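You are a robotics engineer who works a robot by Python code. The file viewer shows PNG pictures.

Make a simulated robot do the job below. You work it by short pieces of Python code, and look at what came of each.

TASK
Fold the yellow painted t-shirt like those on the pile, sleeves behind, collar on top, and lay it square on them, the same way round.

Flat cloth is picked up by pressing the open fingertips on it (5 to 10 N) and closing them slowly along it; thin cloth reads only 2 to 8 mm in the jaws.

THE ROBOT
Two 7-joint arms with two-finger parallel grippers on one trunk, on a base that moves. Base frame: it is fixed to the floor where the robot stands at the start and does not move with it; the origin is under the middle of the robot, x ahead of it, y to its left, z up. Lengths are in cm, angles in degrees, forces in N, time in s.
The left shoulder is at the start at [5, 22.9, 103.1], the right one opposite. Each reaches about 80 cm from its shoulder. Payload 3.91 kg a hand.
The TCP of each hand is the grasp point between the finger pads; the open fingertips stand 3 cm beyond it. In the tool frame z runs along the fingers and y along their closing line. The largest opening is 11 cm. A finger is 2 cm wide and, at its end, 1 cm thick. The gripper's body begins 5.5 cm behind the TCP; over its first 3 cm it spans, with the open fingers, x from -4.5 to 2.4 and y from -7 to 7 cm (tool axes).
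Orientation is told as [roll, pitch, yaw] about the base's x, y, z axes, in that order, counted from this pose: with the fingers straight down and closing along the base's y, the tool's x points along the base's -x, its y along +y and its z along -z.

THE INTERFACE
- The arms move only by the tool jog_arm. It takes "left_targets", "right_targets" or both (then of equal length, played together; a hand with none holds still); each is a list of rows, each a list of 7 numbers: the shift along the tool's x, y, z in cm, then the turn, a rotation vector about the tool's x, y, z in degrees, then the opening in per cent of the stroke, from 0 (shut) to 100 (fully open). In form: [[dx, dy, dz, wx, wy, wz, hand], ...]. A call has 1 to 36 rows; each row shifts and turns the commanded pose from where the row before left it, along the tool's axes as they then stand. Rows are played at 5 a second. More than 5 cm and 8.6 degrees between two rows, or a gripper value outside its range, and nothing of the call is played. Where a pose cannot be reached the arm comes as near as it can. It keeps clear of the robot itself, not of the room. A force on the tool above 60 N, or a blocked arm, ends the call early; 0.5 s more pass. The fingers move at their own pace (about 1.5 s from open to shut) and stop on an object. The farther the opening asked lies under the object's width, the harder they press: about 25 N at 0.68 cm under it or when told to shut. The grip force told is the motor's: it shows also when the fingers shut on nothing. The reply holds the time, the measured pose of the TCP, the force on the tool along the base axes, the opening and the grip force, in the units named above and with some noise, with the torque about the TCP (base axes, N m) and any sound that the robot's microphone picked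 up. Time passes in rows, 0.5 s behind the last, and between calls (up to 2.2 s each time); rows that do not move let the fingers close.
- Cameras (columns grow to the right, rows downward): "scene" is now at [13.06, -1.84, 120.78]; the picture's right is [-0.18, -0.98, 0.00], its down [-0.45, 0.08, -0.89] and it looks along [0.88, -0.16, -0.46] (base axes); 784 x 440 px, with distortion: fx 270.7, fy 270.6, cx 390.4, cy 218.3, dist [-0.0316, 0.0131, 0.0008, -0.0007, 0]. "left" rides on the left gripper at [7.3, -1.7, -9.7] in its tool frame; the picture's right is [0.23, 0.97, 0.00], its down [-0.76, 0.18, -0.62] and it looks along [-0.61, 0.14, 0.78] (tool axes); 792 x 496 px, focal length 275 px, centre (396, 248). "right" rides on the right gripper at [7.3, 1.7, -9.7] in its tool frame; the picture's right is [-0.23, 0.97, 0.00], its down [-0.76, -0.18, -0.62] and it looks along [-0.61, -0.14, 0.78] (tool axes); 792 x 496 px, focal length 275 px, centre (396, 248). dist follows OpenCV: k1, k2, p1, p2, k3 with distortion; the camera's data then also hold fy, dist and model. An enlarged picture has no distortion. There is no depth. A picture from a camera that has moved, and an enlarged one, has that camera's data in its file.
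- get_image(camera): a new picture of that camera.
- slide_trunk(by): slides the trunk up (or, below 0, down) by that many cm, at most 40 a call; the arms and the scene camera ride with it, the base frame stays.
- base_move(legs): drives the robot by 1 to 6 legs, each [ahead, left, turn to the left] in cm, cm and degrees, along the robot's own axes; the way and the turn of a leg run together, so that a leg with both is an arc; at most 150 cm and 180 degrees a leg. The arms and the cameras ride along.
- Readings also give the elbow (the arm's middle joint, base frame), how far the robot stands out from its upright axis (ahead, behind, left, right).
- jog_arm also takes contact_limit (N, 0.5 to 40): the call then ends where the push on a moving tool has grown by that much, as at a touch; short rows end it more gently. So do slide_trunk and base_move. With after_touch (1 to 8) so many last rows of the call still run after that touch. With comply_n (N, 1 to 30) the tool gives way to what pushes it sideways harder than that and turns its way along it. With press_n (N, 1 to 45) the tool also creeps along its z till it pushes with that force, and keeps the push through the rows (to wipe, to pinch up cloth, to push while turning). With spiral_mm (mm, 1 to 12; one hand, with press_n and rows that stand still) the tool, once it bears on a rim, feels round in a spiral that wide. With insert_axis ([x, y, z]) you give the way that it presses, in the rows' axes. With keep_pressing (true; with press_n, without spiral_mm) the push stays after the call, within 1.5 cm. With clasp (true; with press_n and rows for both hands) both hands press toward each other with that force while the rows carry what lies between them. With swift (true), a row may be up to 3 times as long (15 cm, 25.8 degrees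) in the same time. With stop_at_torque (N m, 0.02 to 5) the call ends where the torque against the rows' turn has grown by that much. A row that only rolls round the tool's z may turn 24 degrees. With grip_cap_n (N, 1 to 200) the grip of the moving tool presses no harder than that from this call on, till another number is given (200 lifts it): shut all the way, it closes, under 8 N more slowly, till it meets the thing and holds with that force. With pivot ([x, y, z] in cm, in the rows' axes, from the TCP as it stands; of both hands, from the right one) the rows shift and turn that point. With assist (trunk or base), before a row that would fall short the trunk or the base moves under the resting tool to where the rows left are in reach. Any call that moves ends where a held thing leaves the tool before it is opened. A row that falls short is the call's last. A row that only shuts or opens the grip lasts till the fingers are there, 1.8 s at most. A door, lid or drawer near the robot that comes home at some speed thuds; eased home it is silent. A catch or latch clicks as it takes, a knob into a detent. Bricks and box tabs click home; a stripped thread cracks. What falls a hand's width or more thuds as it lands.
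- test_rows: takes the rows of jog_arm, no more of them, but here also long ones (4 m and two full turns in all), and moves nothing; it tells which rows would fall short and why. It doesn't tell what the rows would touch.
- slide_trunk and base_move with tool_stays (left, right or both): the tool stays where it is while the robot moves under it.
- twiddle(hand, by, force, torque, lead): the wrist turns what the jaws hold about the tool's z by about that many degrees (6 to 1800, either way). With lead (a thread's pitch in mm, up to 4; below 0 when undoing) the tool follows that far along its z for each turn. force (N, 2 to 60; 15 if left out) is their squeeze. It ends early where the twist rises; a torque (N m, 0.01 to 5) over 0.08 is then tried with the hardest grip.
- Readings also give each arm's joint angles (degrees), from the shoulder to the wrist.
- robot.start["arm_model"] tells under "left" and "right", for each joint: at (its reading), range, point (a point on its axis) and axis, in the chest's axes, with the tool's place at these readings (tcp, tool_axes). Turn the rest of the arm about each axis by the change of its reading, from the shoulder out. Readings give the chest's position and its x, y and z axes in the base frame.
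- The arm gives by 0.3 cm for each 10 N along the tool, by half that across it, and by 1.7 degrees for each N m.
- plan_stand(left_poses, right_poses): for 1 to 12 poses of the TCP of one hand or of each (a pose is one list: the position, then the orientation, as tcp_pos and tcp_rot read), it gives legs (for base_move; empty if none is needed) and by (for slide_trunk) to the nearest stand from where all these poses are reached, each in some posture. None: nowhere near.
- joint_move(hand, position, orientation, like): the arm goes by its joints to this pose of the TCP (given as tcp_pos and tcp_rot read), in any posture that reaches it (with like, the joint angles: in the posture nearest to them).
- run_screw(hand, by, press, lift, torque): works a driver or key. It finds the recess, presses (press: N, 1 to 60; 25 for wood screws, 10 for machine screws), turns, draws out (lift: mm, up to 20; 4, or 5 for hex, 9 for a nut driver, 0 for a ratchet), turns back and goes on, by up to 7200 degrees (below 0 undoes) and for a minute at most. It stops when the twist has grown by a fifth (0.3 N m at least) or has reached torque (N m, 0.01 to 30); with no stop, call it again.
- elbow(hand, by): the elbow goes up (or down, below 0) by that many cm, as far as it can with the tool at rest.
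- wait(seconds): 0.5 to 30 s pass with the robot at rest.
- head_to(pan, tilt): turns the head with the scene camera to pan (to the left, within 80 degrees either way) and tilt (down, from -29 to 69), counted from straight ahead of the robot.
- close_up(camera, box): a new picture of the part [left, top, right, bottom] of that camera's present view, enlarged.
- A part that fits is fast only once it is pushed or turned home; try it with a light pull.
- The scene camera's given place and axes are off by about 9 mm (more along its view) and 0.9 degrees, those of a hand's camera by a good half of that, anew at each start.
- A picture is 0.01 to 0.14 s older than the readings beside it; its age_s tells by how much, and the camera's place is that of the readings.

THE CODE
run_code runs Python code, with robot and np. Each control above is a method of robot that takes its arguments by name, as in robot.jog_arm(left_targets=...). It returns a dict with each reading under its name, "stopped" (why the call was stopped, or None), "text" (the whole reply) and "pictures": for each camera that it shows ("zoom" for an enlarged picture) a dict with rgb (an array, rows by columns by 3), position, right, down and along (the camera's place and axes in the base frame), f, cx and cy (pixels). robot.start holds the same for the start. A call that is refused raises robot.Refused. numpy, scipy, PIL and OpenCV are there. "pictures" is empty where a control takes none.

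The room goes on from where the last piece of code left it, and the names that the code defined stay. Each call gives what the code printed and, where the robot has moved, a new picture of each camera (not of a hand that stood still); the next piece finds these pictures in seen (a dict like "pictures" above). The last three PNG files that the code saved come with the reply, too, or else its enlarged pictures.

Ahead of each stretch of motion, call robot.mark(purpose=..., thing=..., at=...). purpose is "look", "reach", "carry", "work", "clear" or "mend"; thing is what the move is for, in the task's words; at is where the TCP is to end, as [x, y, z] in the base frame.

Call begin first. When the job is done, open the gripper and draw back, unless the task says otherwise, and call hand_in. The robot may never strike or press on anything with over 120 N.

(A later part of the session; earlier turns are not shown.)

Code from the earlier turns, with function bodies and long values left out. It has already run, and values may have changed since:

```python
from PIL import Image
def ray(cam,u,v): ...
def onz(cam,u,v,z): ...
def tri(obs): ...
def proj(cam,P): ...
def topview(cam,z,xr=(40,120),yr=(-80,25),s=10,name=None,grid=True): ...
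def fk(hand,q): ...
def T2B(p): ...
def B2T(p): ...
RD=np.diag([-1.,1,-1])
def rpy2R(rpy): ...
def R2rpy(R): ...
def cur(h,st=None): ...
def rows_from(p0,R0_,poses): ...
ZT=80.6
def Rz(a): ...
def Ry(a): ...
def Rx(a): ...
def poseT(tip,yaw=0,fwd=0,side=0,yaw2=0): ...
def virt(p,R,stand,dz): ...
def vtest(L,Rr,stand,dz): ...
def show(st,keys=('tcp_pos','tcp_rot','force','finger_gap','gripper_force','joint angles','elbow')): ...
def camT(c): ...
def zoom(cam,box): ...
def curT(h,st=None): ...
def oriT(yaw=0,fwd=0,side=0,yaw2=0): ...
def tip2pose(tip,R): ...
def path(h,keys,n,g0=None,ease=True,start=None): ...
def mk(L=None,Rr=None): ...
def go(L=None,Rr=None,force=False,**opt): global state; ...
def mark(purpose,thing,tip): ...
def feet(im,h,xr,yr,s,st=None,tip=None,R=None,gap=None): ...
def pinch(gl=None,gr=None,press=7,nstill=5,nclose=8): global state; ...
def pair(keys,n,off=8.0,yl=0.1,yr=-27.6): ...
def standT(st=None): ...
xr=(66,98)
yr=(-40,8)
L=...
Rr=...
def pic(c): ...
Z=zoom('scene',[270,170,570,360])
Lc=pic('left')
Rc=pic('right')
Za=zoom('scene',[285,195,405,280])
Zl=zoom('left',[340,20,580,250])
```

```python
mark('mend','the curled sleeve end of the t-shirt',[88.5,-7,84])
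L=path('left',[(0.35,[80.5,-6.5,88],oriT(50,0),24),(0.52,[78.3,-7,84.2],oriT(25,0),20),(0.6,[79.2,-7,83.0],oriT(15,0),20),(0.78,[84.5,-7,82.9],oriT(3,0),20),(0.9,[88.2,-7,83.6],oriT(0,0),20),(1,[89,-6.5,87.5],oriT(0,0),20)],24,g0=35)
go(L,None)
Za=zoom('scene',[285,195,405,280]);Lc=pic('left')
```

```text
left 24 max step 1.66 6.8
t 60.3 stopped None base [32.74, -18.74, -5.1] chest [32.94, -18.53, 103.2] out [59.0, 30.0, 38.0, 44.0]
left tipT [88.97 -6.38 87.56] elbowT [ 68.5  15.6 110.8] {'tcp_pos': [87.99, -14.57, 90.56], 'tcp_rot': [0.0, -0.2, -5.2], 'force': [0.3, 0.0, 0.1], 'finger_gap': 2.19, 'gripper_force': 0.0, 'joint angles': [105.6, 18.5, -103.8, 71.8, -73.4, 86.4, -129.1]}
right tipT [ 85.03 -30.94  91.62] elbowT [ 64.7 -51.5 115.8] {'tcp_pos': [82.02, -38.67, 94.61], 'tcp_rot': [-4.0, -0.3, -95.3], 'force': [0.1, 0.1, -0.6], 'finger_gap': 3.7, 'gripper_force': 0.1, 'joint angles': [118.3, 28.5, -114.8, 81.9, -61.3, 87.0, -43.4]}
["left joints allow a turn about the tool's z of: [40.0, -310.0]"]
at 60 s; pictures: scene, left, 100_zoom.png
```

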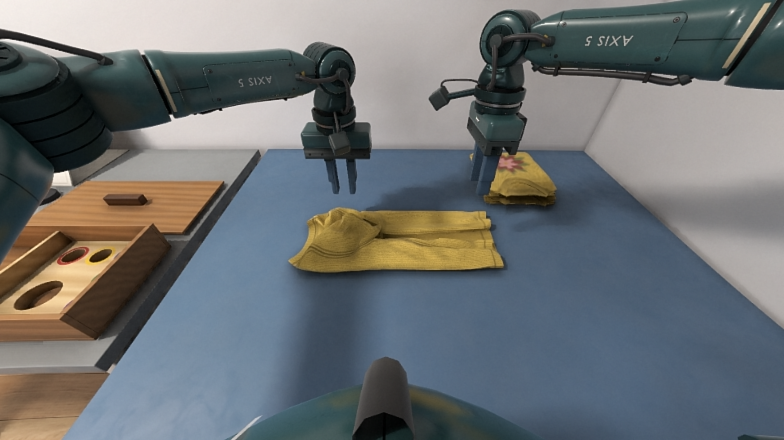

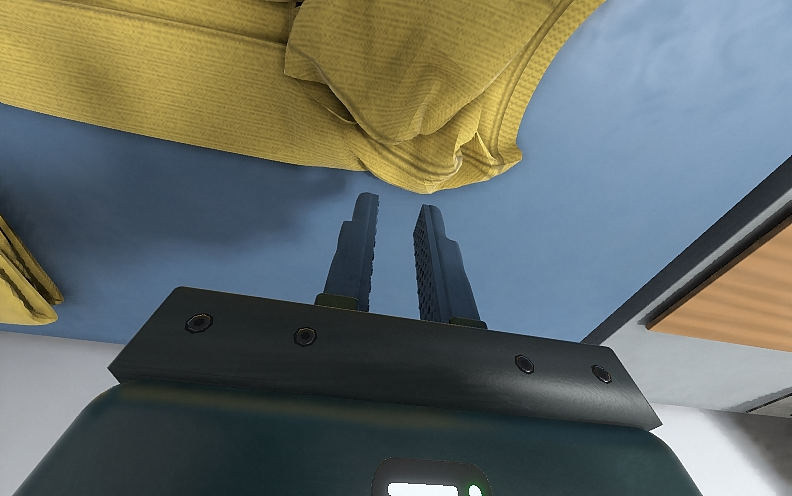

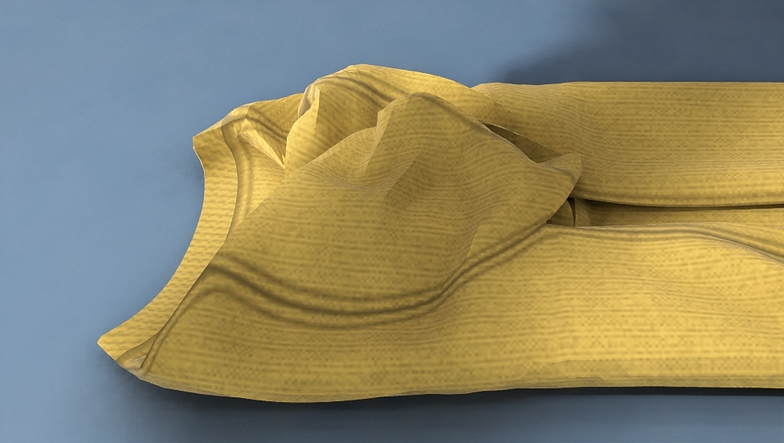

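```python
Zl=zoom('left',[340,40,580,210])
Image.fromarray(Zl['rgb']).save('b.png')
Image.fromarray(np.hstack([topview(Za,81.6,(70,95),(-15,7),22),topview(Lc,81.6,(70,95),(-15,7),22)])).save('a.png')
st0=standT()
for fl,fr,s0,s1 in [(30,20,-8,30),(35,25,-8,35),(25,20,0,35),(35,20,-5,40)]:
    ks=[(0,5,s0),(0,0,s0),(-8,9,0),(-16,17,8),(-25,9,s1*0.7),(-32,2,s1),(-35,5,s1)]
    Lk=[tip2pose([80,0,ZT+8],oriT(0,fl*.6))]+[tip2pose([75.6,Y,ZT+h],oriT(0,fl,s)) for Y,h,s in ks]
    Rk=[tip2pose([88,-20,ZT+10],oriT(-150,fr*.6))]+[tip2pose([87.8,Y-1,ZT+h],oriT(-180,fr,s)) for Y,h,s in ks]
    print(fl,fr,s0,s1,robot.test_rows(left_targets=rows_from(*cur('left'),[(p,R,30) for p,R in Lk]),right_targets=rows_from(*cur('right'),[(p,R,30) for p,R in Rk]))['text'])
```

```text
30 20 -8 30 left hand would fall short: row 7, 8 (row 7: joint 2, 6 at its end (1 is at the shoulder); short by 6.6 cm and 6.0 degrees; no clear posture reaches the last pose from here; it does with the base 0.0 cm ahead and -10.0 to the left; it does with the tool turned by [-26.0, 2.0, -15.0] degrees about the base axes; with assist the robot looks for a place from which the rows are in reach)
35 25 -8 35 left hand would fall short: row 7, 8 (row 7: joint 2, 6 at its end (1 is at the shoulder); short by 8.2 cm and 8.0 degrees; no clear posture reaches the last pose from here; it does with the base 0.0 cm ahead and -20.0 to the left; with assist the robot looks for a place from which the rows are in reach)
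25 20 0 35 left hand would fall short: row 7, 8 (row 7: joint 2, 6 at its end (1 is at the shoulder); short by 8.0 cm and 8.0 degrees; no clear posture reaches the last pose from here; it does with the base 0.0 cm ahead and -20.0 to the left; with assist the robot looks for a place from which the rows are in reach)
35 20 -5 40 left hand would fall short: row 7, 8 (row 7: joint 2, 6 at its end (1 is at the shoulder); short by 9.5 cm and 11.0 degrees; no clear posture reaches the last pose from here; it does with the base 0.0 cm ahead and -20.0 to the left; with assist the robot looks for a place from which the rows are in reach)
at 60 s; pictures: scene, b.png, a.png
```

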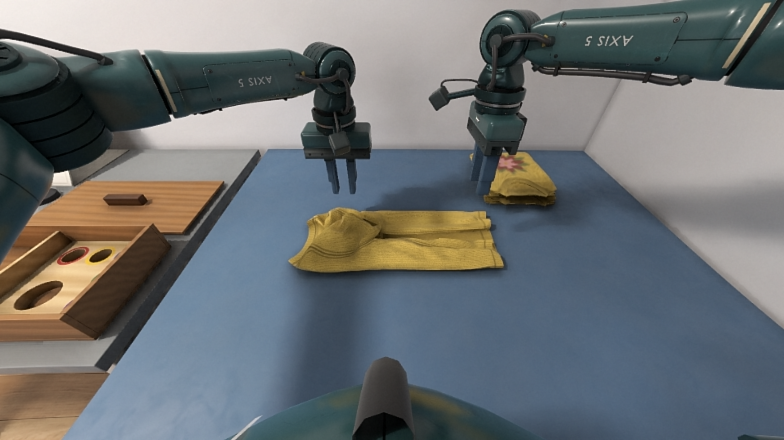

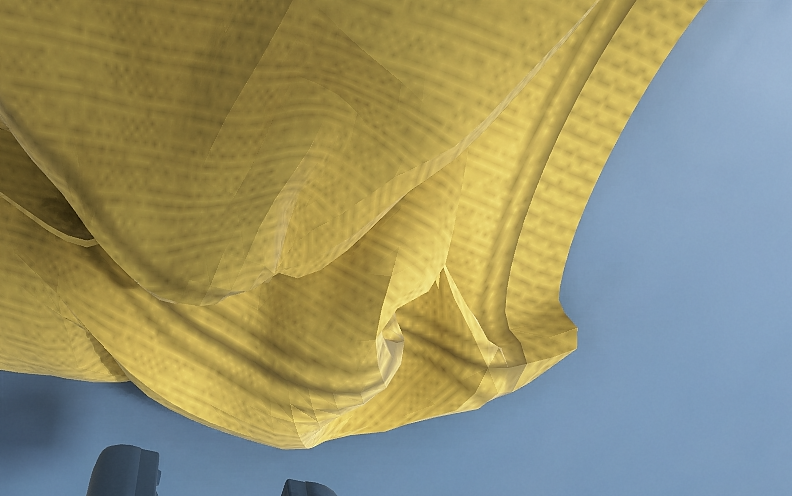

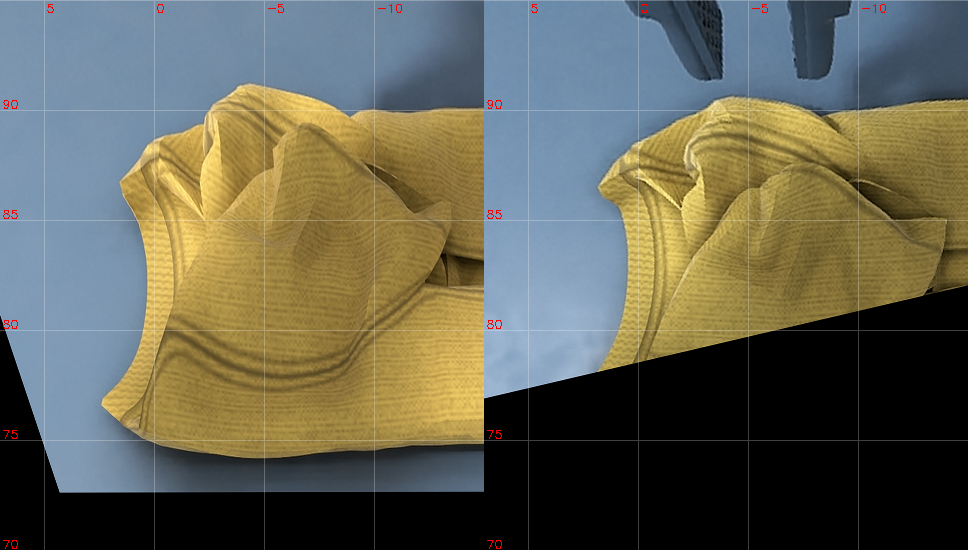

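```python
def oriP(yaw,fwd,lean,rot=-90):
    # grasp frame turned by rot about z, then tilted forward; lean = the V lean in the grasp frame
    return Ry(-fwd)@Rz(rot)@Ry(-lean)@Rz(yaw)@RD
for stand in [(35,-28,-6),(35.5,-30,-8),(35,-26,-8)]:
    print('---',stand)
    ks=[(-16,17,8),(-25,9,30),(-32,2,40),(-35,5,40)]
    Lk=[tip2pose([76.3,Y,ZT+h],oriT(0,28,s)) for Y,h,s in ks]
    Rk=[tip2pose([88,-30,ZT+17],oriT(-150,10))]+[tip2pose([87.5,Y,ZT+h],oriT(-180,12,s)) for Y,h,s in ks]
    print('fold',vtest([Lk[0]]+Lk,Rk,stand,0))
    for name,yl,ll,lr in (('V1',0,12,0),('V2',180,28,-3)):
        Lk=[tip2pose([72,-25,ZT+10],oriT(yl/2,20)),tip2pose([76.3,-32,ZT+5],oriT(yl,ll)),tip2pose([76.3,-32,ZT],oriT(yl,ll))]
        Rk=[tip2pose([90,-40,ZT+10],oriT(-140,0)),tip2pose([88.8,-32,ZT+5],oriT(-180,lr)),tip2pose([88.8,-32,ZT],oriT(-180,lr))]
        for c,rot,fw,h in [((82.5,-28),0,0,20),((88,-36),-30,12,25),((98,-42),-60,35,25),((110,-44.6),-90,58,21),((103,-44.6),-90,42,12),((96.5,-44.6),-90,22 if name=='V2' else 45,4)]:
            d=Rz(rot)@np.array([6.25,0,0])
            Lk.append(tip2pose(np.array([*c,ZT+h])-d,oriP(yl,fw,ll,rot)));Rk.append(tip2pose(np.array([*c,ZT+h])+d,oriP(-180,fw,lr,rot)))
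        print(name,vtest(Lk,Rk,stand,0))
```

```text
--- (35, -28, -6)
fold every row is in reach
V1 left hand would fall short: row 7, 8, 9 (row 7: joint 7 at its end (1 is at the shoulder); short by 13.1 cm and 32.0 degrees; another posture of the arm reaches the last pose; with assist the robot looks for a place from which the rows are in reach)
V2 every row is in reach
--- (35.5, -30, -8)
fold right hand would fall short: row 2 (row 2: joint 2 at its end (1 is at the shoulder); short by 0.7 cm and 1.0 degrees; another posture of the arm reaches the last pose; with assist the robot looks for a place from which the rows are in reach)
V1 left hand would fall short: row 7, 8, 9 (row 7: joint 7 at its end (1 is at the shoulder); short by 12.1 cm and 30.0 degrees; another posture of the arm reaches the last pose; with assist the robot looks for a place from which the rows are in reach)
V2 right hand would fall short: row 4 (row 4: joint 2 at its end (1 is at the shoulder); short by 1.1 cm and 0.0 degrees; another posture of the arm reaches the last pose; with assist the robot looks for a place from which the rows are in reach)
--- (35, -26, -8)
fold every row is in reach
V1 left hand would fall short: row 7, 8, 9 (row 7: joint 7 at its end (1 is at the shoulder); short by 12.5 cm and 31.0 degrees; another posture of the arm reaches the last pose; with assist the robot looks for a place from which the rows are in reach)
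V2 every row is in reach
at 60 s; pictures: scene
```

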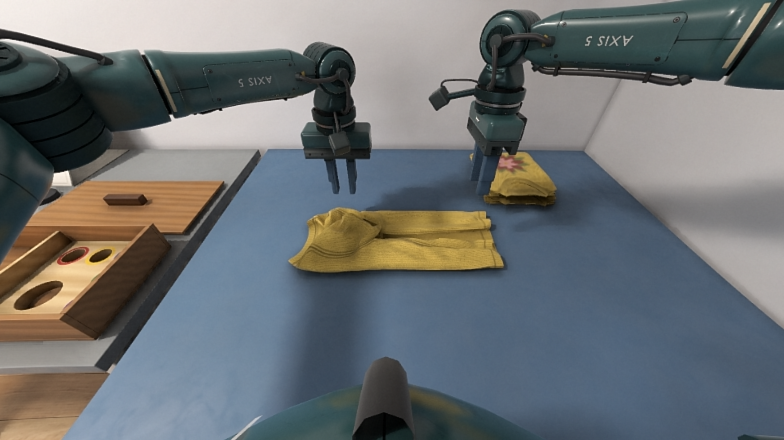

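```python
mark('reach','the shoulders of the t-shirt',[76.4,0,ZT])
L=path('left',[(0.55,[77,-0.5,ZT+7],oriT(0,24,-3),42),(1,[76.4,0,ZT+4],oriT(0,27,-5),42)],15,g0=20)
Rr=path('right',[(0.5,[89,-19,ZT+10],oriT(-138,9,-2),44),(0.85,[88,-4,ZT+7],oriT(-170,14,-4),46),(1,[87.3,-1,ZT+4],oriT(-180,15,-5),46)],15,g0=35)
go(L,Rr)
Lc=pic('left');Rc=pic('right')
def feet2(im,h,xr,yr,s,tip,gap=None):
    return feet(im,h,xr,yr,s,tip=tip,gap=gap)
xr=(70,95);yr=(-12,8)
ims=[]
for c in (Lc,Rc):
    im=topview(c,81.3,xr,yr,24)
    for h in ('left','right'): feet(im,h,xr,yr,24)
    ims.append(im)
Image.fromarray(np.hstack(ims)).save('a.png')
```

```text
left 15 max step 2.75 3.46
right 15 max step 4.03 7.91
t 63.8 stopped None base [32.74, -18.74, -5.1] chest [32.94, -18.53, 103.17] out [59.0, 30.0, 52.0, 30.0]
left tipT [76.36 -0.06 84.64] elbowT [ 59.2  30.2 111. ] {'tcp_pos': [74.71, -6.74, 87.31], 'tcp_rot': [-5.0, -26.8, -5.0], 'force': [0.5, 0.3, 0.0], 'finger_gap': 4.65, 'gripper_force': 0.0, 'joint angles': [113.7, 50.1, -113.3, 133.7, -109.6, 68.3, -93.0]}
right tipT [87.27 -0.97 84.66] elbowT [ 66.7 -24.9 110.3] {'tcp_pos': [86.06, -8.71, 87.55], 'tcp_rot': [4.8, 15.0, 174.8], 'force': [-0.1, 0.3, -0.1], 'finger_gap': 5.01, 'gripper_force': 0.1, 'joint angles': [106.4, -22.0, -114.2, 47.3, -73.7, 77.4, 66.9]}
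["left joints allow a turn about the tool's z of: [80.0, -160.0]", "right joints allow a turn about the tool's z of: [100.0, -240.0]"]
at 64 s; pictures: scene, right, left, a.png
```

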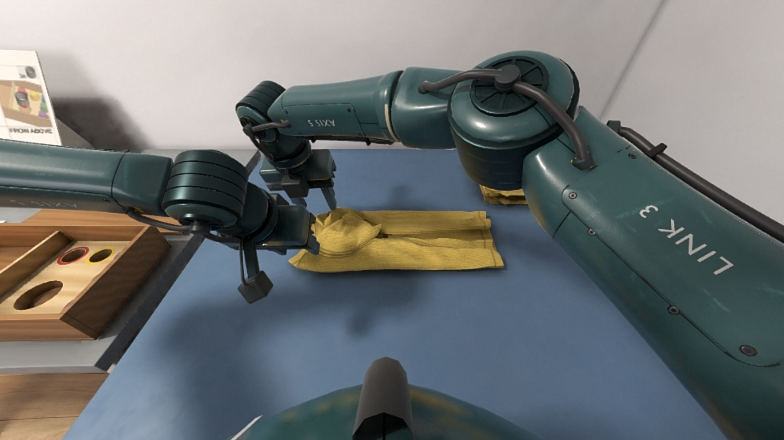

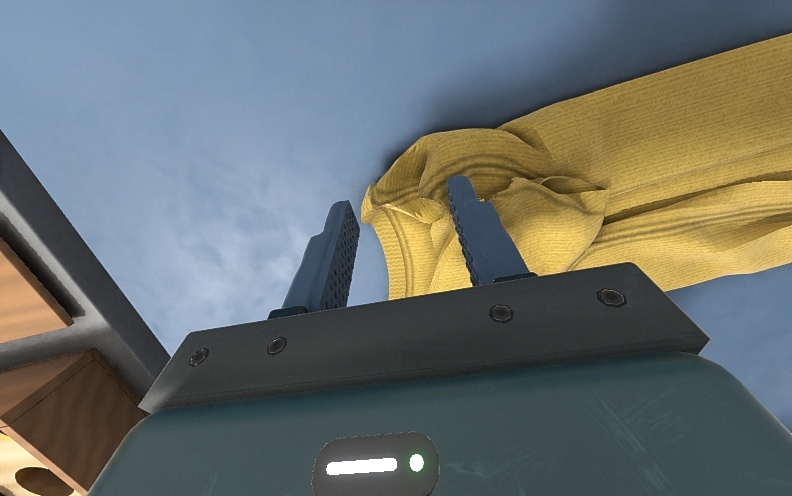

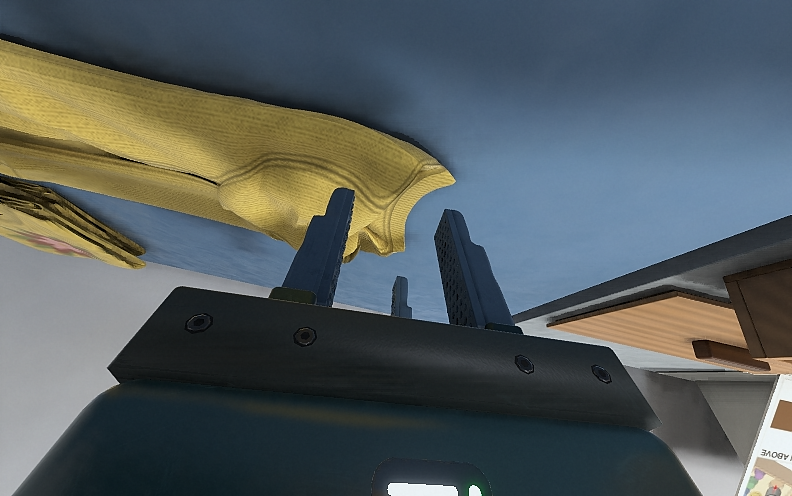

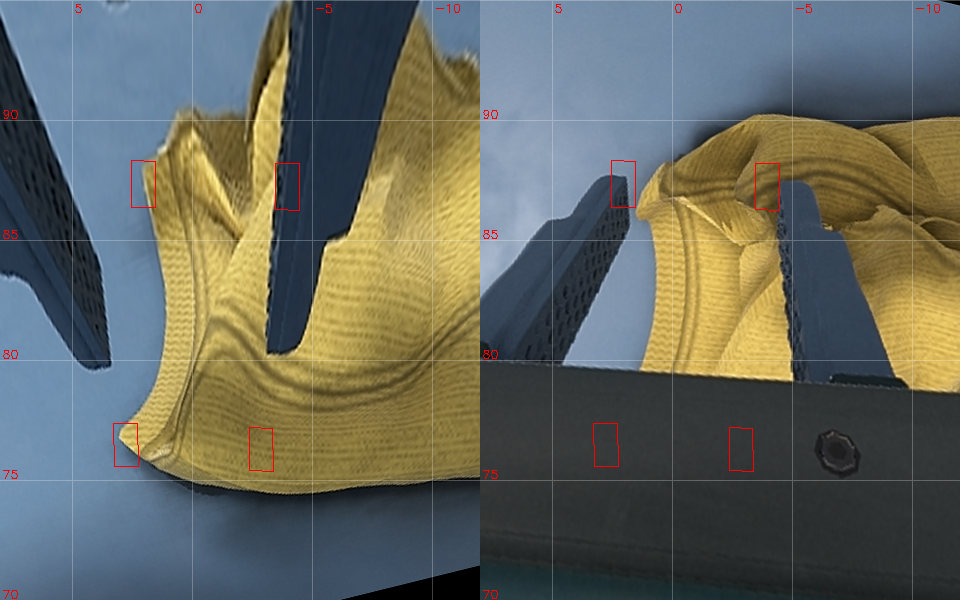

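```python
L=path('left',[(1,[76.5,0.45,ZT+1.1],oriT(0,27,-5),42)],3,g0=42)
Rr=path('right',[(1,[87.2,-1.0,ZT+1.0],oriT(-180,15,-5),46)],3,g0=46)
if go(L,Rr):
    pinch(42,46,press=8,nstill=5,nclose=10)
    zoom('left',[300,130,500,260]);zoom('right',[300,130,500,260])
```

```text
left 3 max step 1.4 0.17
right 3 max step 1.43 0.11
t 64.8 stopped None base [32.74, -18.74, -5.1] chest [32.94, -18.53, 103.17] out [59.0, 30.0, 52.0, 30.0]
left tipT [76.53  0.48 81.63] elbowT [ 59.4  30.4 109.3] {'tcp_pos': [74.91, -6.21, 84.29], 'tcp_rot': [-4.9, -27.2, -5.5], 'force': [0.5, 0.1, 0.8], 'finger_gap': 4.65, 'gripper_force': 0.0, 'joint angles': [109.4, 50.7, -115.8, 133.8, -116.7, 66.2, -91.7]}
right tipT [87.21 -0.97 81.67] elbowT [ 67.  -24.7 108.8] {'tcp_pos': [86.01, -8.7, 84.56], 'tcp_rot': [4.8, 14.9, 174.4], 'force': [-0.2, 0.1, 0.8], 'finger_gap': 5.01, 'gripper_force': 0.0, 'joint angles': [103.4, -22.4, -116.2, 47.6, -75.1, 75.0, 68.5]}
["left joints allow a turn about the tool's z of: [90.0, -160.0]", "right joints allow a turn about the tool's z of: [100.0, -240.0]"]
t 73.5 stopped None base [32.74, -18.74, -5.1] chest [32.84, -18.56, 103.17] out [59.0, 30.0, 52.0, 30.0]
left tipT [77.08  0.18 80.97] elbowT [ 59.9  30.3 108.8] {'tcp_pos': [75.41, -6.53, 83.61], 'tcp_rot': [-5.2, -27.8, -5.7], 'force': [0.5, -1.9, 9.3], 'finger_gap': 0.67, 'gripper_force': 8.8, 'joint angles': [107.8, 50.2, -115.9, 132.6, -118.6, 65.2, -91.6]}
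right tipT [87.53 -1.17 80.88] elbowT [ 66.9 -24.4 108.1] {'tcp_pos': [86.28, -8.9, 83.76], 'tcp_rot': [5.3, 15.4, 174.4], 'force': [-0.5, -1.2, 7.7], 'finger_gap': 0.69, 'gripper_force': 9.5, 'joint angles': [102.1, -23.0, -117.0, 46.3, -75.9, 74.7, 68.2]}
["left joints allow a turn about the tool's z of: [90.0, -150.0]", "right joints allow a turn about the tool's z of: [100.0, -240.0]"]
at 74 s; pictures: scene, right, left, 127_zoom.png, 128_zoom.png
```

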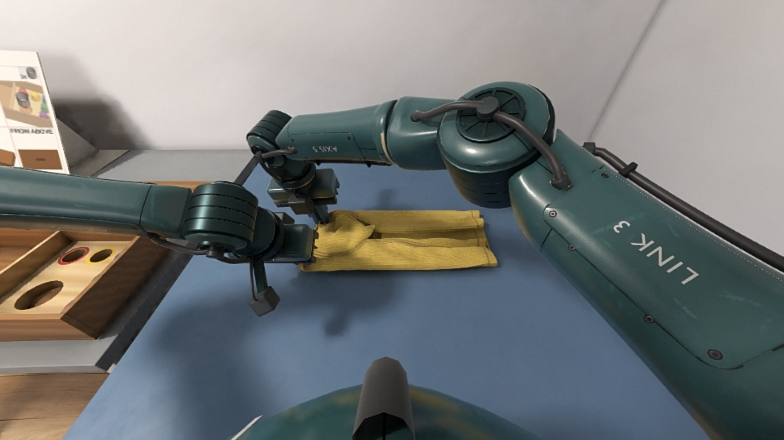

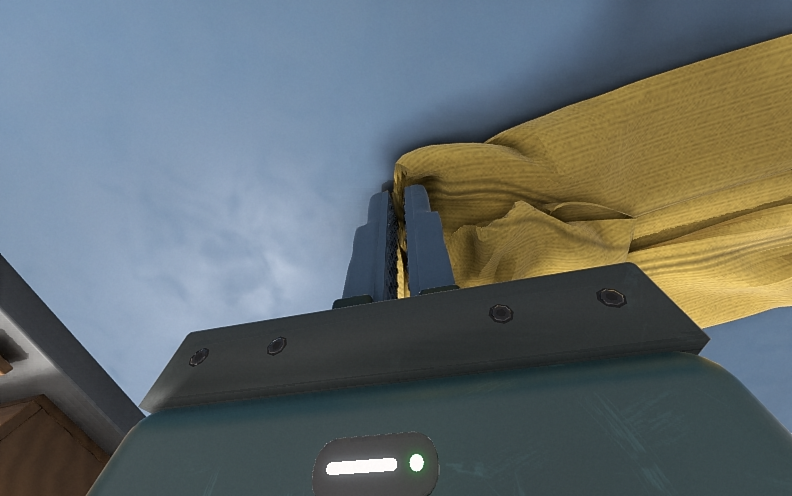

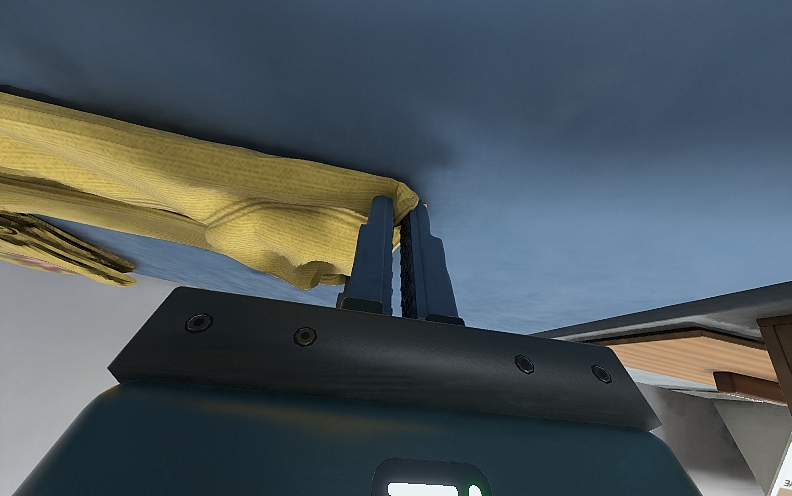

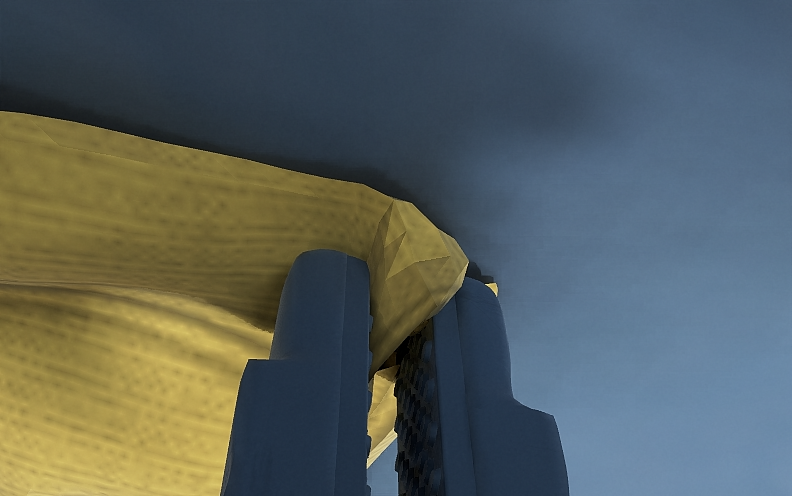

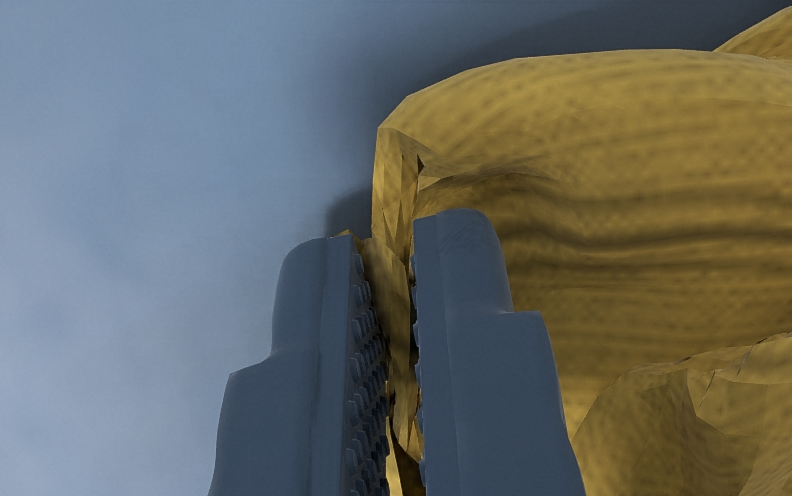

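```python
S=camT(seen['scene'])
print('hem near',onz(S,497,265,81.2).round(1),'hem far',onz(S,481,210,81.3).round(1))
mark('work','fold the collar half over onto the hem',[77.3,-30.5,ZT+2.5])
L=path('left',[(0.25,[77,-1.3,ZT+4.2],oriT(0,27,-3),0),(0.6,[77,-7.5,ZT+11.8],oriT(0,27,4),0),(1,[77.1,-17.3,ZT+15.8],oriT(0,26,12),0)],15)
Rr=path('right',[(0.25,[87.6,-2.6,ZT+3.9],oriT(-180,15,-3),0),(0.6,[87.9,-8.3,ZT+10.8],oriT(-180,14,4),0),(1,[88.2,-17.2,ZT+14.5],oriT(-180,13,12),0)],15)
go(L,Rr)
Z=zoom('scene',[280,130,560,310])
```

```text
hem near [ 76.  -33.8  81.2] hem far [ 90.7 -34.6  81.3]
left 15 max step 2.52 1.6
right 15 max step 2.29 1.6
t 77.1 stopped None base [32.74, -18.74, -5.1] chest [32.91, -18.53, 103.12] out [61.0, 30.0, 30.0, 38.0]
left tipT [ 77.39 -17.19  95.88] elbowT [ 65.8   7.8 119.5] {'tcp_pos': [74.16, -24.78, 98.53], 'tcp_rot': [12.1, -25.5, -5.2], 'force': [0.7, -0.3, 0.0], 'finger_gap': 0.44, 'gripper_force': 24.9, 'joint angles': [122.4, 4.1, -99.2, 98.6, -83.6, 92.5, -86.7]}
right tipT [ 88.33 -17.18  94.58] elbowT [ 67.1 -46.9 114.6] {'tcp_pos': [85.67, -25.84, 97.44], 'tcp_rot': [-12.2, 12.6, 174.8], 'force': [-0.6, 0.0, 0.0], 'finger_gap': 0.44, 'gripper_force': 25.4, 'joint angles': [113.3, 20.0, -101.1, 82.0, -72.7, 73.7, 59.4]}
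["left joints allow a turn about the tool's z of: [80.0, -150.0]", "right joints allow a turn about the tool's z of: [140.0, -230.0]"]
at 77 s; pictures: scene, right, left, 132_zoom.png
```

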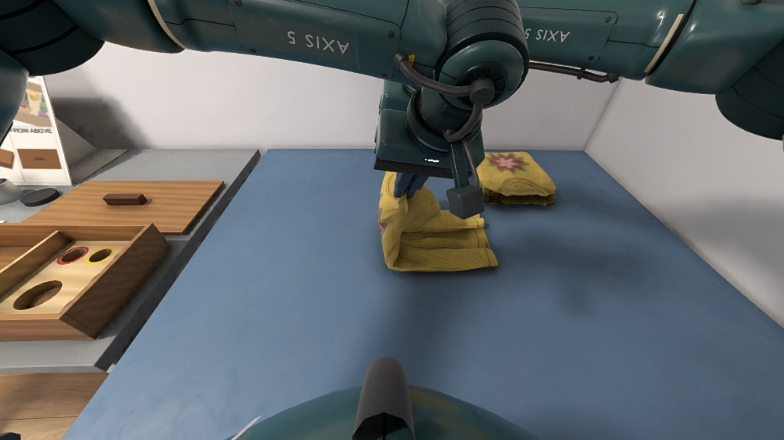

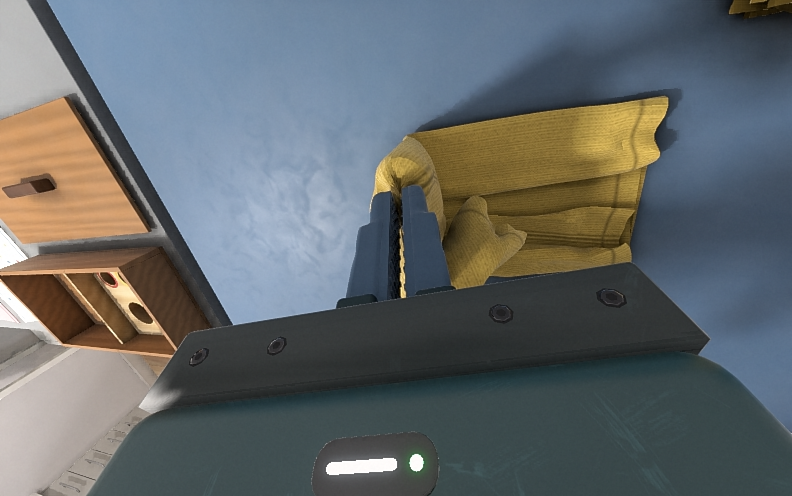

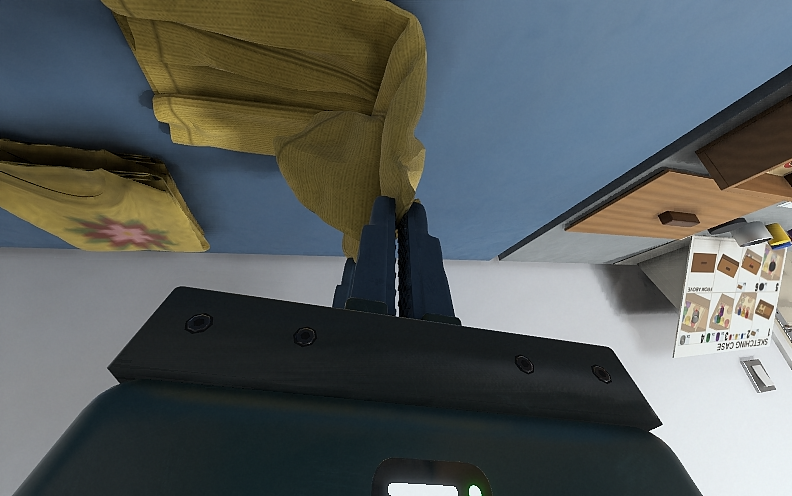

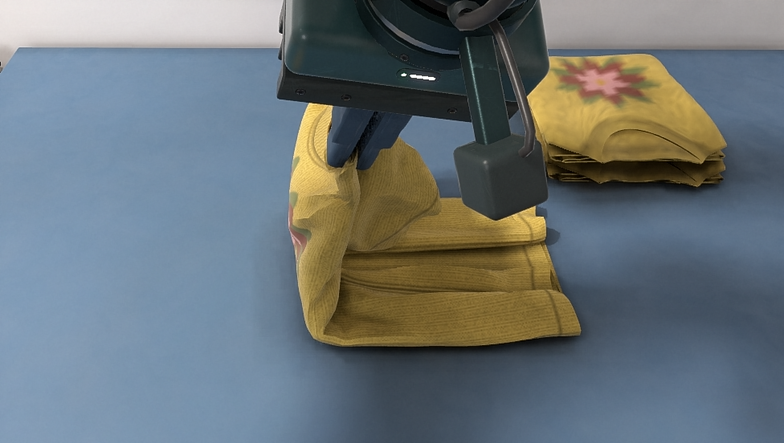

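```python
Lc=camT(seen['left']);Rc=camT(seen['right'])
print('corner',tri([(Rc,527,237),(Lc,275,150),(Z,438,190)]))
print('tip',tri([(Rc,478,197),(Z,402,138)]))
def leg_to(X,Y,H):
    s=standT();d=Rz(-s[2])@np.array([X-s[0],Y-s[1],0]);dh=H-s[2]
    a=np.radians(dh)
    if abs(a)>1e-3: d=Rz(-dh/2)@d*(a/2)/np.sin(a/2)   # arc
    return [float(d[0]),float(d[1]),float(dh)]
leg=leg_to(34.8,-27,-7);print(leg)
mark('work','fold the collar half over onto the hem',[77.3,-30.5,ZT+2.5])
state=robot.base_move(legs=[leg],tool_stays='both');show(state);print(standT())
Z=zoom('scene',[200,130,520,330])
```

```text
corner (array([ 83.06, -24.31,  88.1 ]), [0.39, 0.22, 0.43])
tip (array([ 87.02, -21.48,  90.06]), [0.05, 0.05])
[1.1428522909972187, -11.323966770477634, -7.2]
t 80.1 stopped None base [32.16, -29.55, -12.1] chest [32.36, -29.81, 103.13] out [59.0, 30.0, 45.0, 30.0]
left tipT [ 77.38 -16.99  95.83] elbowT [ 66.3   8.1 118.7] {'tcp_pos': [74.18, -24.59, 98.48], 'tcp_rot': [12.2, -25.3, -5.0], 'force': [0.7, 0.0, -0.3], 'finger_gap': 0.44, 'gripper_force': 24.9, 'joint angles': [126.2, 33.3, -103.0, 122.0, -85.1, 94.6, -86.3]}
right tipT [ 88.29 -17.01  94.59] elbowT [ 66.3 -46.2 113.4] {'tcp_pos': [85.65, -25.67, 97.45], 'tcp_rot': [-12.3, 12.5, 174.9], 'force': [0.0, -0.1, -0.2], 'finger_gap': 0.44, 'gripper_force': 24.9, 'joint angles': [110.4, -10.0, -97.2, 55.7, -71.4, 75.6, 56.9]}
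[ 34.75205715 -26.45302674  -6.8       ]
at 80 s; pictures: scene, 135_zoom.png
```

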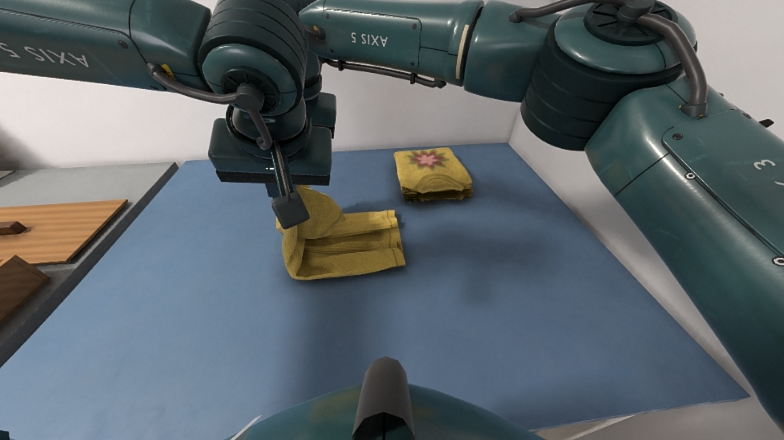

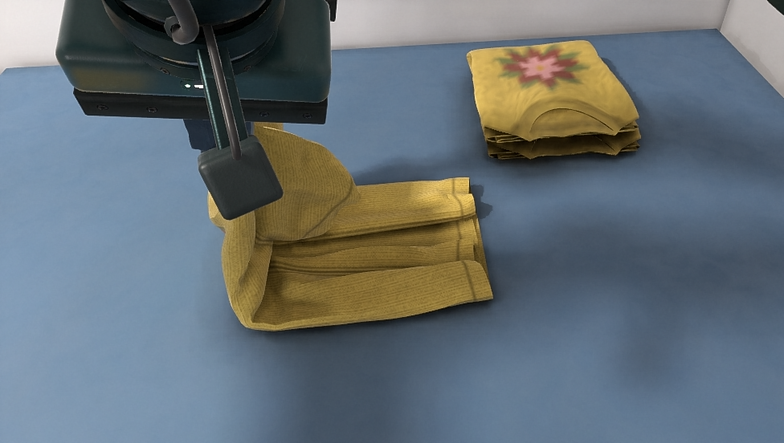

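```python
def hull(h,p,R):
    s=-1.7 if h=='left' else 1.7
    pts=[[x,y,z] for x in(-4.5,2.4) for y in(-7,7) for z in(-5.5,-8.5)]+[[7.3+a,s+b,-9.7+c] for a in(-2,2.7) for b in(-2.2,2.2) for c in(-2.7,2)]
    return B2T(p+np.array(pts)@R.T)
def lowest(h,ps): return round(min(hull(h,p,R)[:,2].min() for p,R,*_ in ps),1)
L=path('left',[(0.33,[78.8,-23.5,ZT+12.8],oriT(0,24,23),0),(0.57,[78.9,-27,ZT+9.8],oriT(0,23,31),0),(0.82,[77.8,-29.6,ZT+5.8],oriT(0,22,38),0),(1,[77.2,-30.6,ZT+3.0],oriT(0,22,40),0)],14)
Rr=path('right',[(0.33,[89.7,-22.8,ZT+11.8],oriT(-180,11,23),0),(0.57,[89.9,-26,ZT+9.1],oriT(-180,10,31),0),(0.82,[89,-28.4,ZT+5.5],oriT(-180,9,38),0),(1,[88.4,-29.4,ZT+3.0],oriT(-180,8,40),0)],14)
print(lowest('left',L),lowest('right',Rr))
go(L,Rr)
Z=zoom('scene',[250,160,470,310])
```

```text
84.6 85.0
left 14 max step 1.97 2.89
right 14 max step 1.78 2.89
t 83.6 stopped None base [32.16, -29.56, -12.1] chest [32.34, -29.83, 103.18] out [63.0, 30.0, 30.0, 40.0]
left tipT [ 77.23 -30.6   83.56] elbowT [ 69.3 -17.7 112.3] {'tcp_pos': [73.04, -39.44, 85.7], 'tcp_rot': [39.8, -22.1, -5.1], 'force': [1.5, 0.0, 0.7], 'finger_gap': 0.44, 'gripper_force': 24.6, 'joint angles': [109.9, -15.2, -118.5, 80.2, -79.2, 103.8, -79.2]}
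right tipT [ 88.45 -29.48  83.6 ] elbowT [ 64.6 -64.6 101.6] {'tcp_pos': [84.83, -39.41, 85.87], 'tcp_rot': [-40.0, 8.3, 174.5], 'force': [-0.5, 0.2, -0.4], 'finger_gap': 0.41, 'gripper_force': 24.9, 'joint angles': [87.0, 24.9, -90.7, 80.0, -67.2, 54.1, 36.7]}
["left joints allow a turn about the tool's z of: [90.0, -170.0]", "right joints allow a turn about the tool's z of: [180.0, -210.0]"]
at 84 s; pictures: scene, right, left, 139_zoom.png
```

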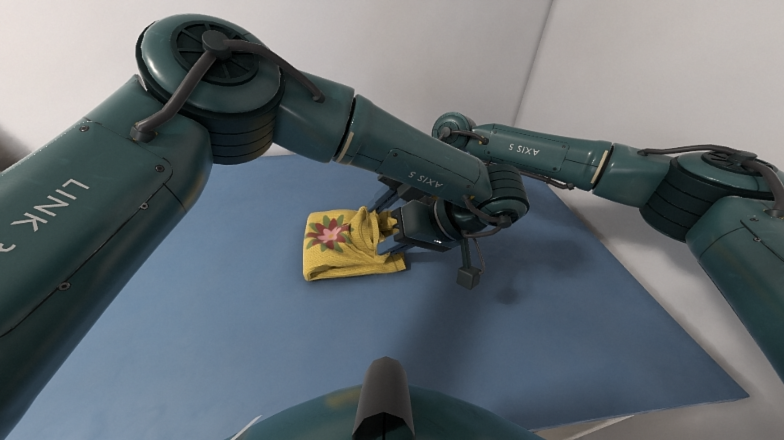

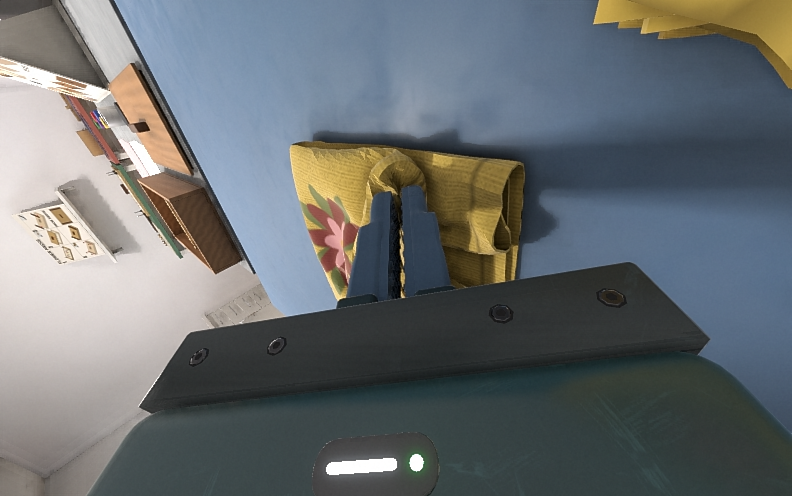

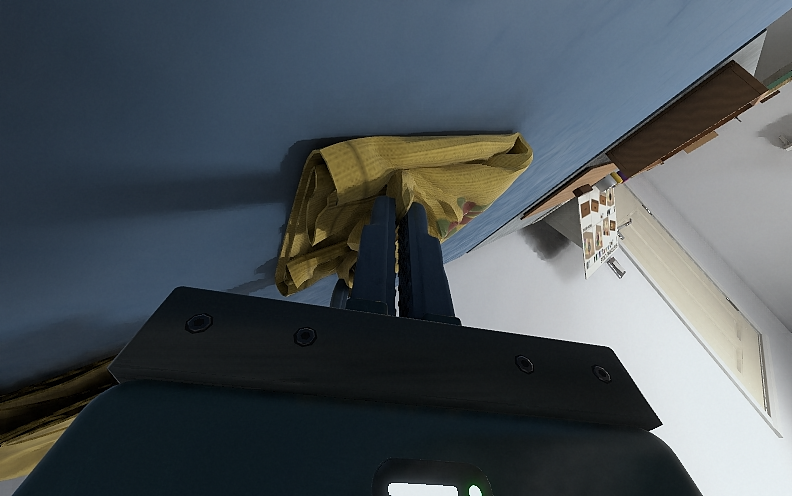

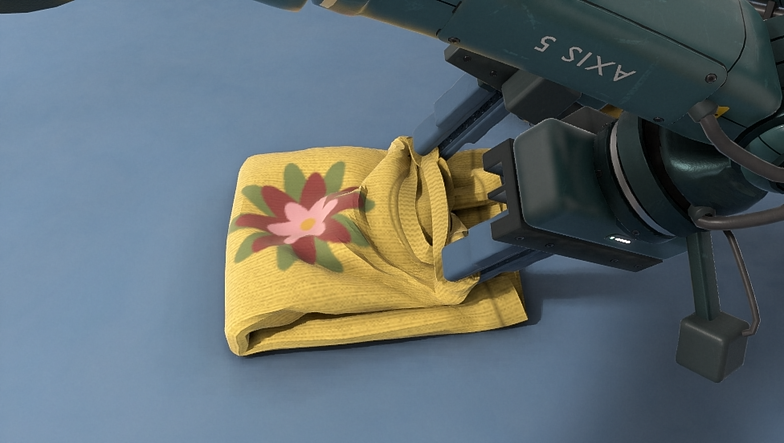

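```python
Lc=camT(seen['left']);Rc=camT(seen['right'])
Zl=zoom('left',[260,110,560,310]);Zr=zoom('right',[270,120,550,310])
print('flower',tri([(Z,308,225),(Rc,335,243)]))
print('hem near',tri([(Z,527,320),(Lc,312,151)]))
print('fold near',tri([(Z,238,353),(Lc,520,132)]))
print('fold far',tri([(Z,245,158),(Rc,291,146)]))
Image.fromarray(topview(Z,82.3,(70,96),(-40,-10),24)).save('a.png');Image.fromarray(Zl['rgb']).save('b.png');Image.fromarray(Zr['rgb']).save('c.png')
```

```text
flower (array([ 83.22, -21.35,  82.72]), [0.3, 0.3])
hem near (array([ 75.79, -34.38,  80.48]), [0.12, 0.12])
fold near (array([ 74.71, -17.79,  81.03]), [0.17, 0.17])
fold far (array([ 90.8 , -16.83,  81.82]), [0.13, 0.13])
at 84 s; pictures: a.png, b.png, c.png
```

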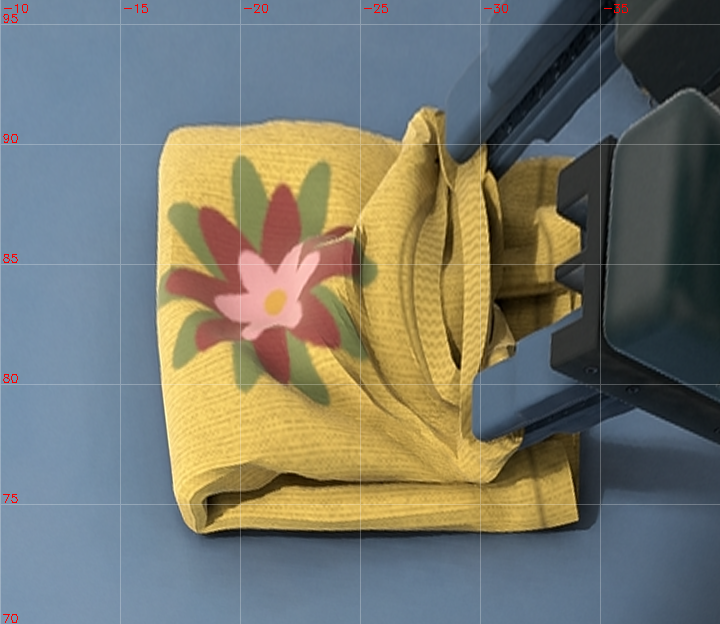

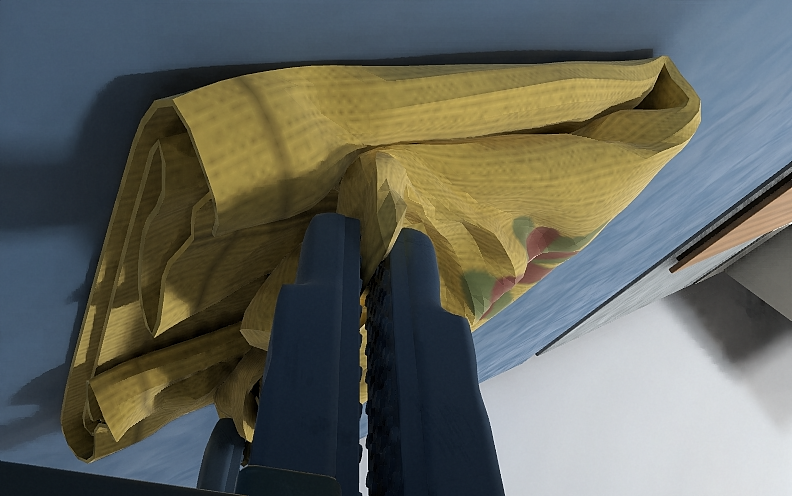

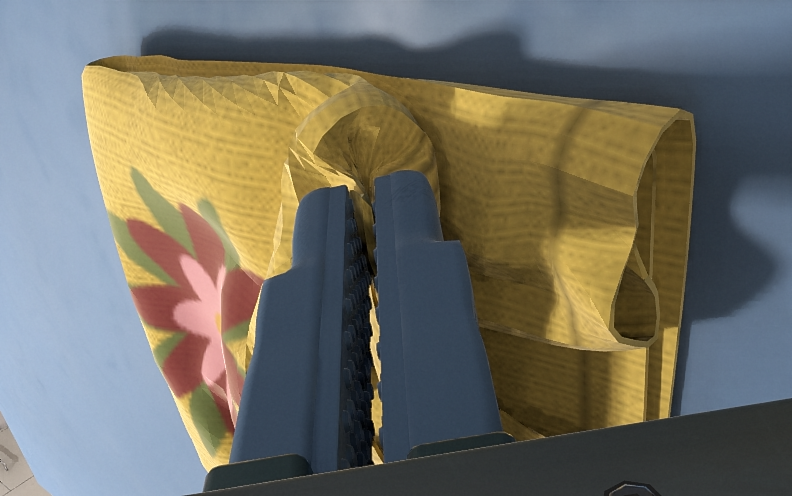

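```python
mark('clear','the folded t-shirt',[75,-34,ZT+9])
L=path('left',[(0.12,[77.1,-30.9,ZT+2.7],oriT(0,22,40),0),(0.5,[77.1,-30.6,ZT+3.5],oriT(0,22,40),30),(0.75,[76.8,-33.5,ZT+5.8],oriT(0,22,32),36),(1,[75,-34,ZT+10],oriT(0,22,12),40)],14,g0=0,ease=False)
Rr=path('right',[(0.12,[88.6,-29.8,ZT+2.7],oriT(-180,8,40),0),(0.5,[88.6,-29.5,ZT+3.5],oriT(-180,8,40),30),(0.75,[89,-32.5,ZT+5.8],oriT(-180,5,30),36),(1,[90,-33,ZT+10],oriT(-180,0,8),40)],14,g0=0,ease=False)
print(lowest('left',L),lowest('right',Rr))
go(L,Rr)
Z=zoom('scene',[270,180,450,300]);Lc=pic('left');Rc=pic('right')
```

```text
84.3 84.7
left 14 max step 1.67 5.71
right 14 max step 1.56 6.44
t 87.1 stopped None base [32.16, -29.56, -12.1] chest [32.34, -29.82, 103.08] out [66.0, 30.0, 30.0, 31.0]
left tipT [ 74.98 -34.08  90.66] elbowT [ 69.4  -9.7 118.1] {'tcp_pos': [70.35, -41.39, 93.38], 'tcp_rot': [12.2, -22.1, -5.3], 'force': [0.5, 0.3, 0.1], 'finger_gap': 4.32, 'gripper_force': 0.1, 'joint angles': [119.8, 0.0, -103.5, 99.3, -81.0, 89.9, -76.5]}
right tipT [ 89.98 -32.94  90.61] elbowT [ 66.9 -55.  110.6] {'tcp_pos': [86.54, -41.52, 93.58], 'tcp_rot': [-7.9, -0.4, 174.8], 'force': [-0.2, 0.0, -0.3], 'finger_gap': 4.49, 'gripper_force': 0.0, 'joint angles': [104.6, 6.2, -98.3, 56.7, -68.2, 87.3, 42.9]}
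["left joints allow a turn about the tool's z of: [90.0, -260.0]", "right joints allow a turn about the tool's z of: [140.0, -210.0]"]
at 87 s; pictures: scene, right, left, 145_zoom.png
```

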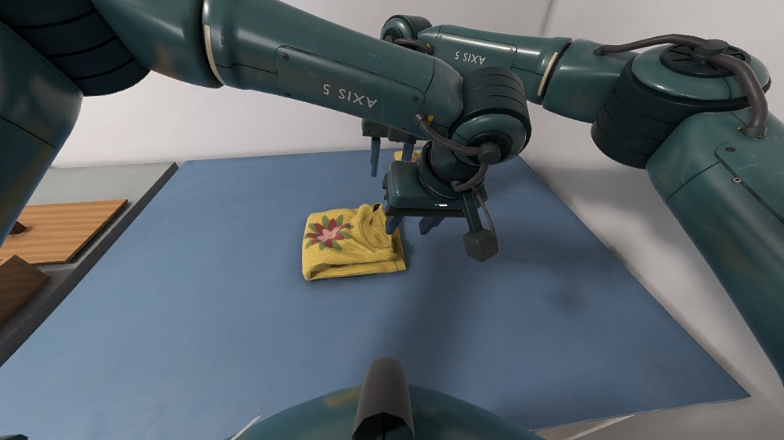

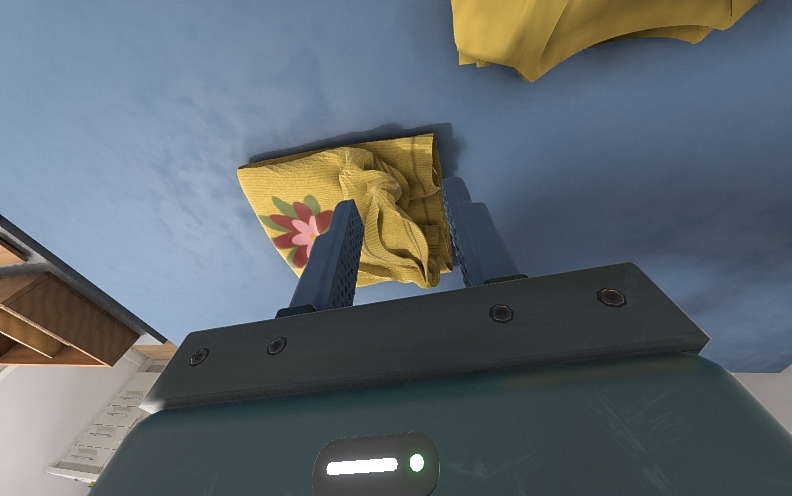

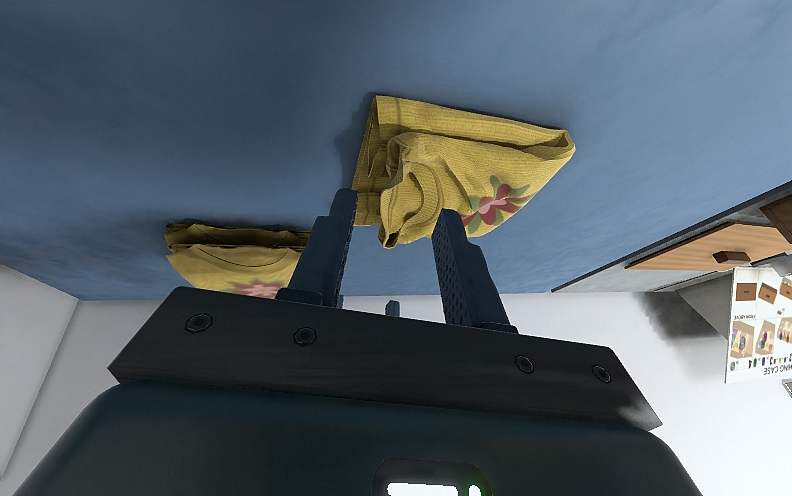

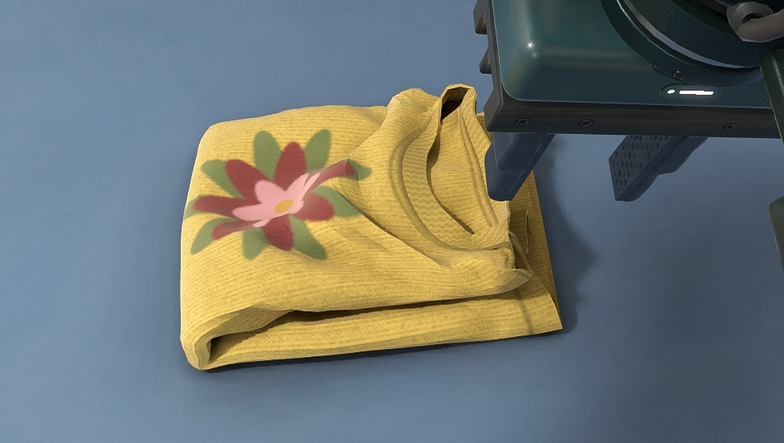

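```python
Zl=zoom('left',[335,85,595,255]);Zr=zoom('right',[225,120,485,300])
Image.fromarray(topview(Z,83,(70,96),(-40,-10),24)).save('a.png');Image.fromarray(Zl['rgb']).save('b.png');Image.fromarray(Zr['rgb']).save('c.png')
```

```text
at 87 s; pictures: a.png, b.png, c.png
```

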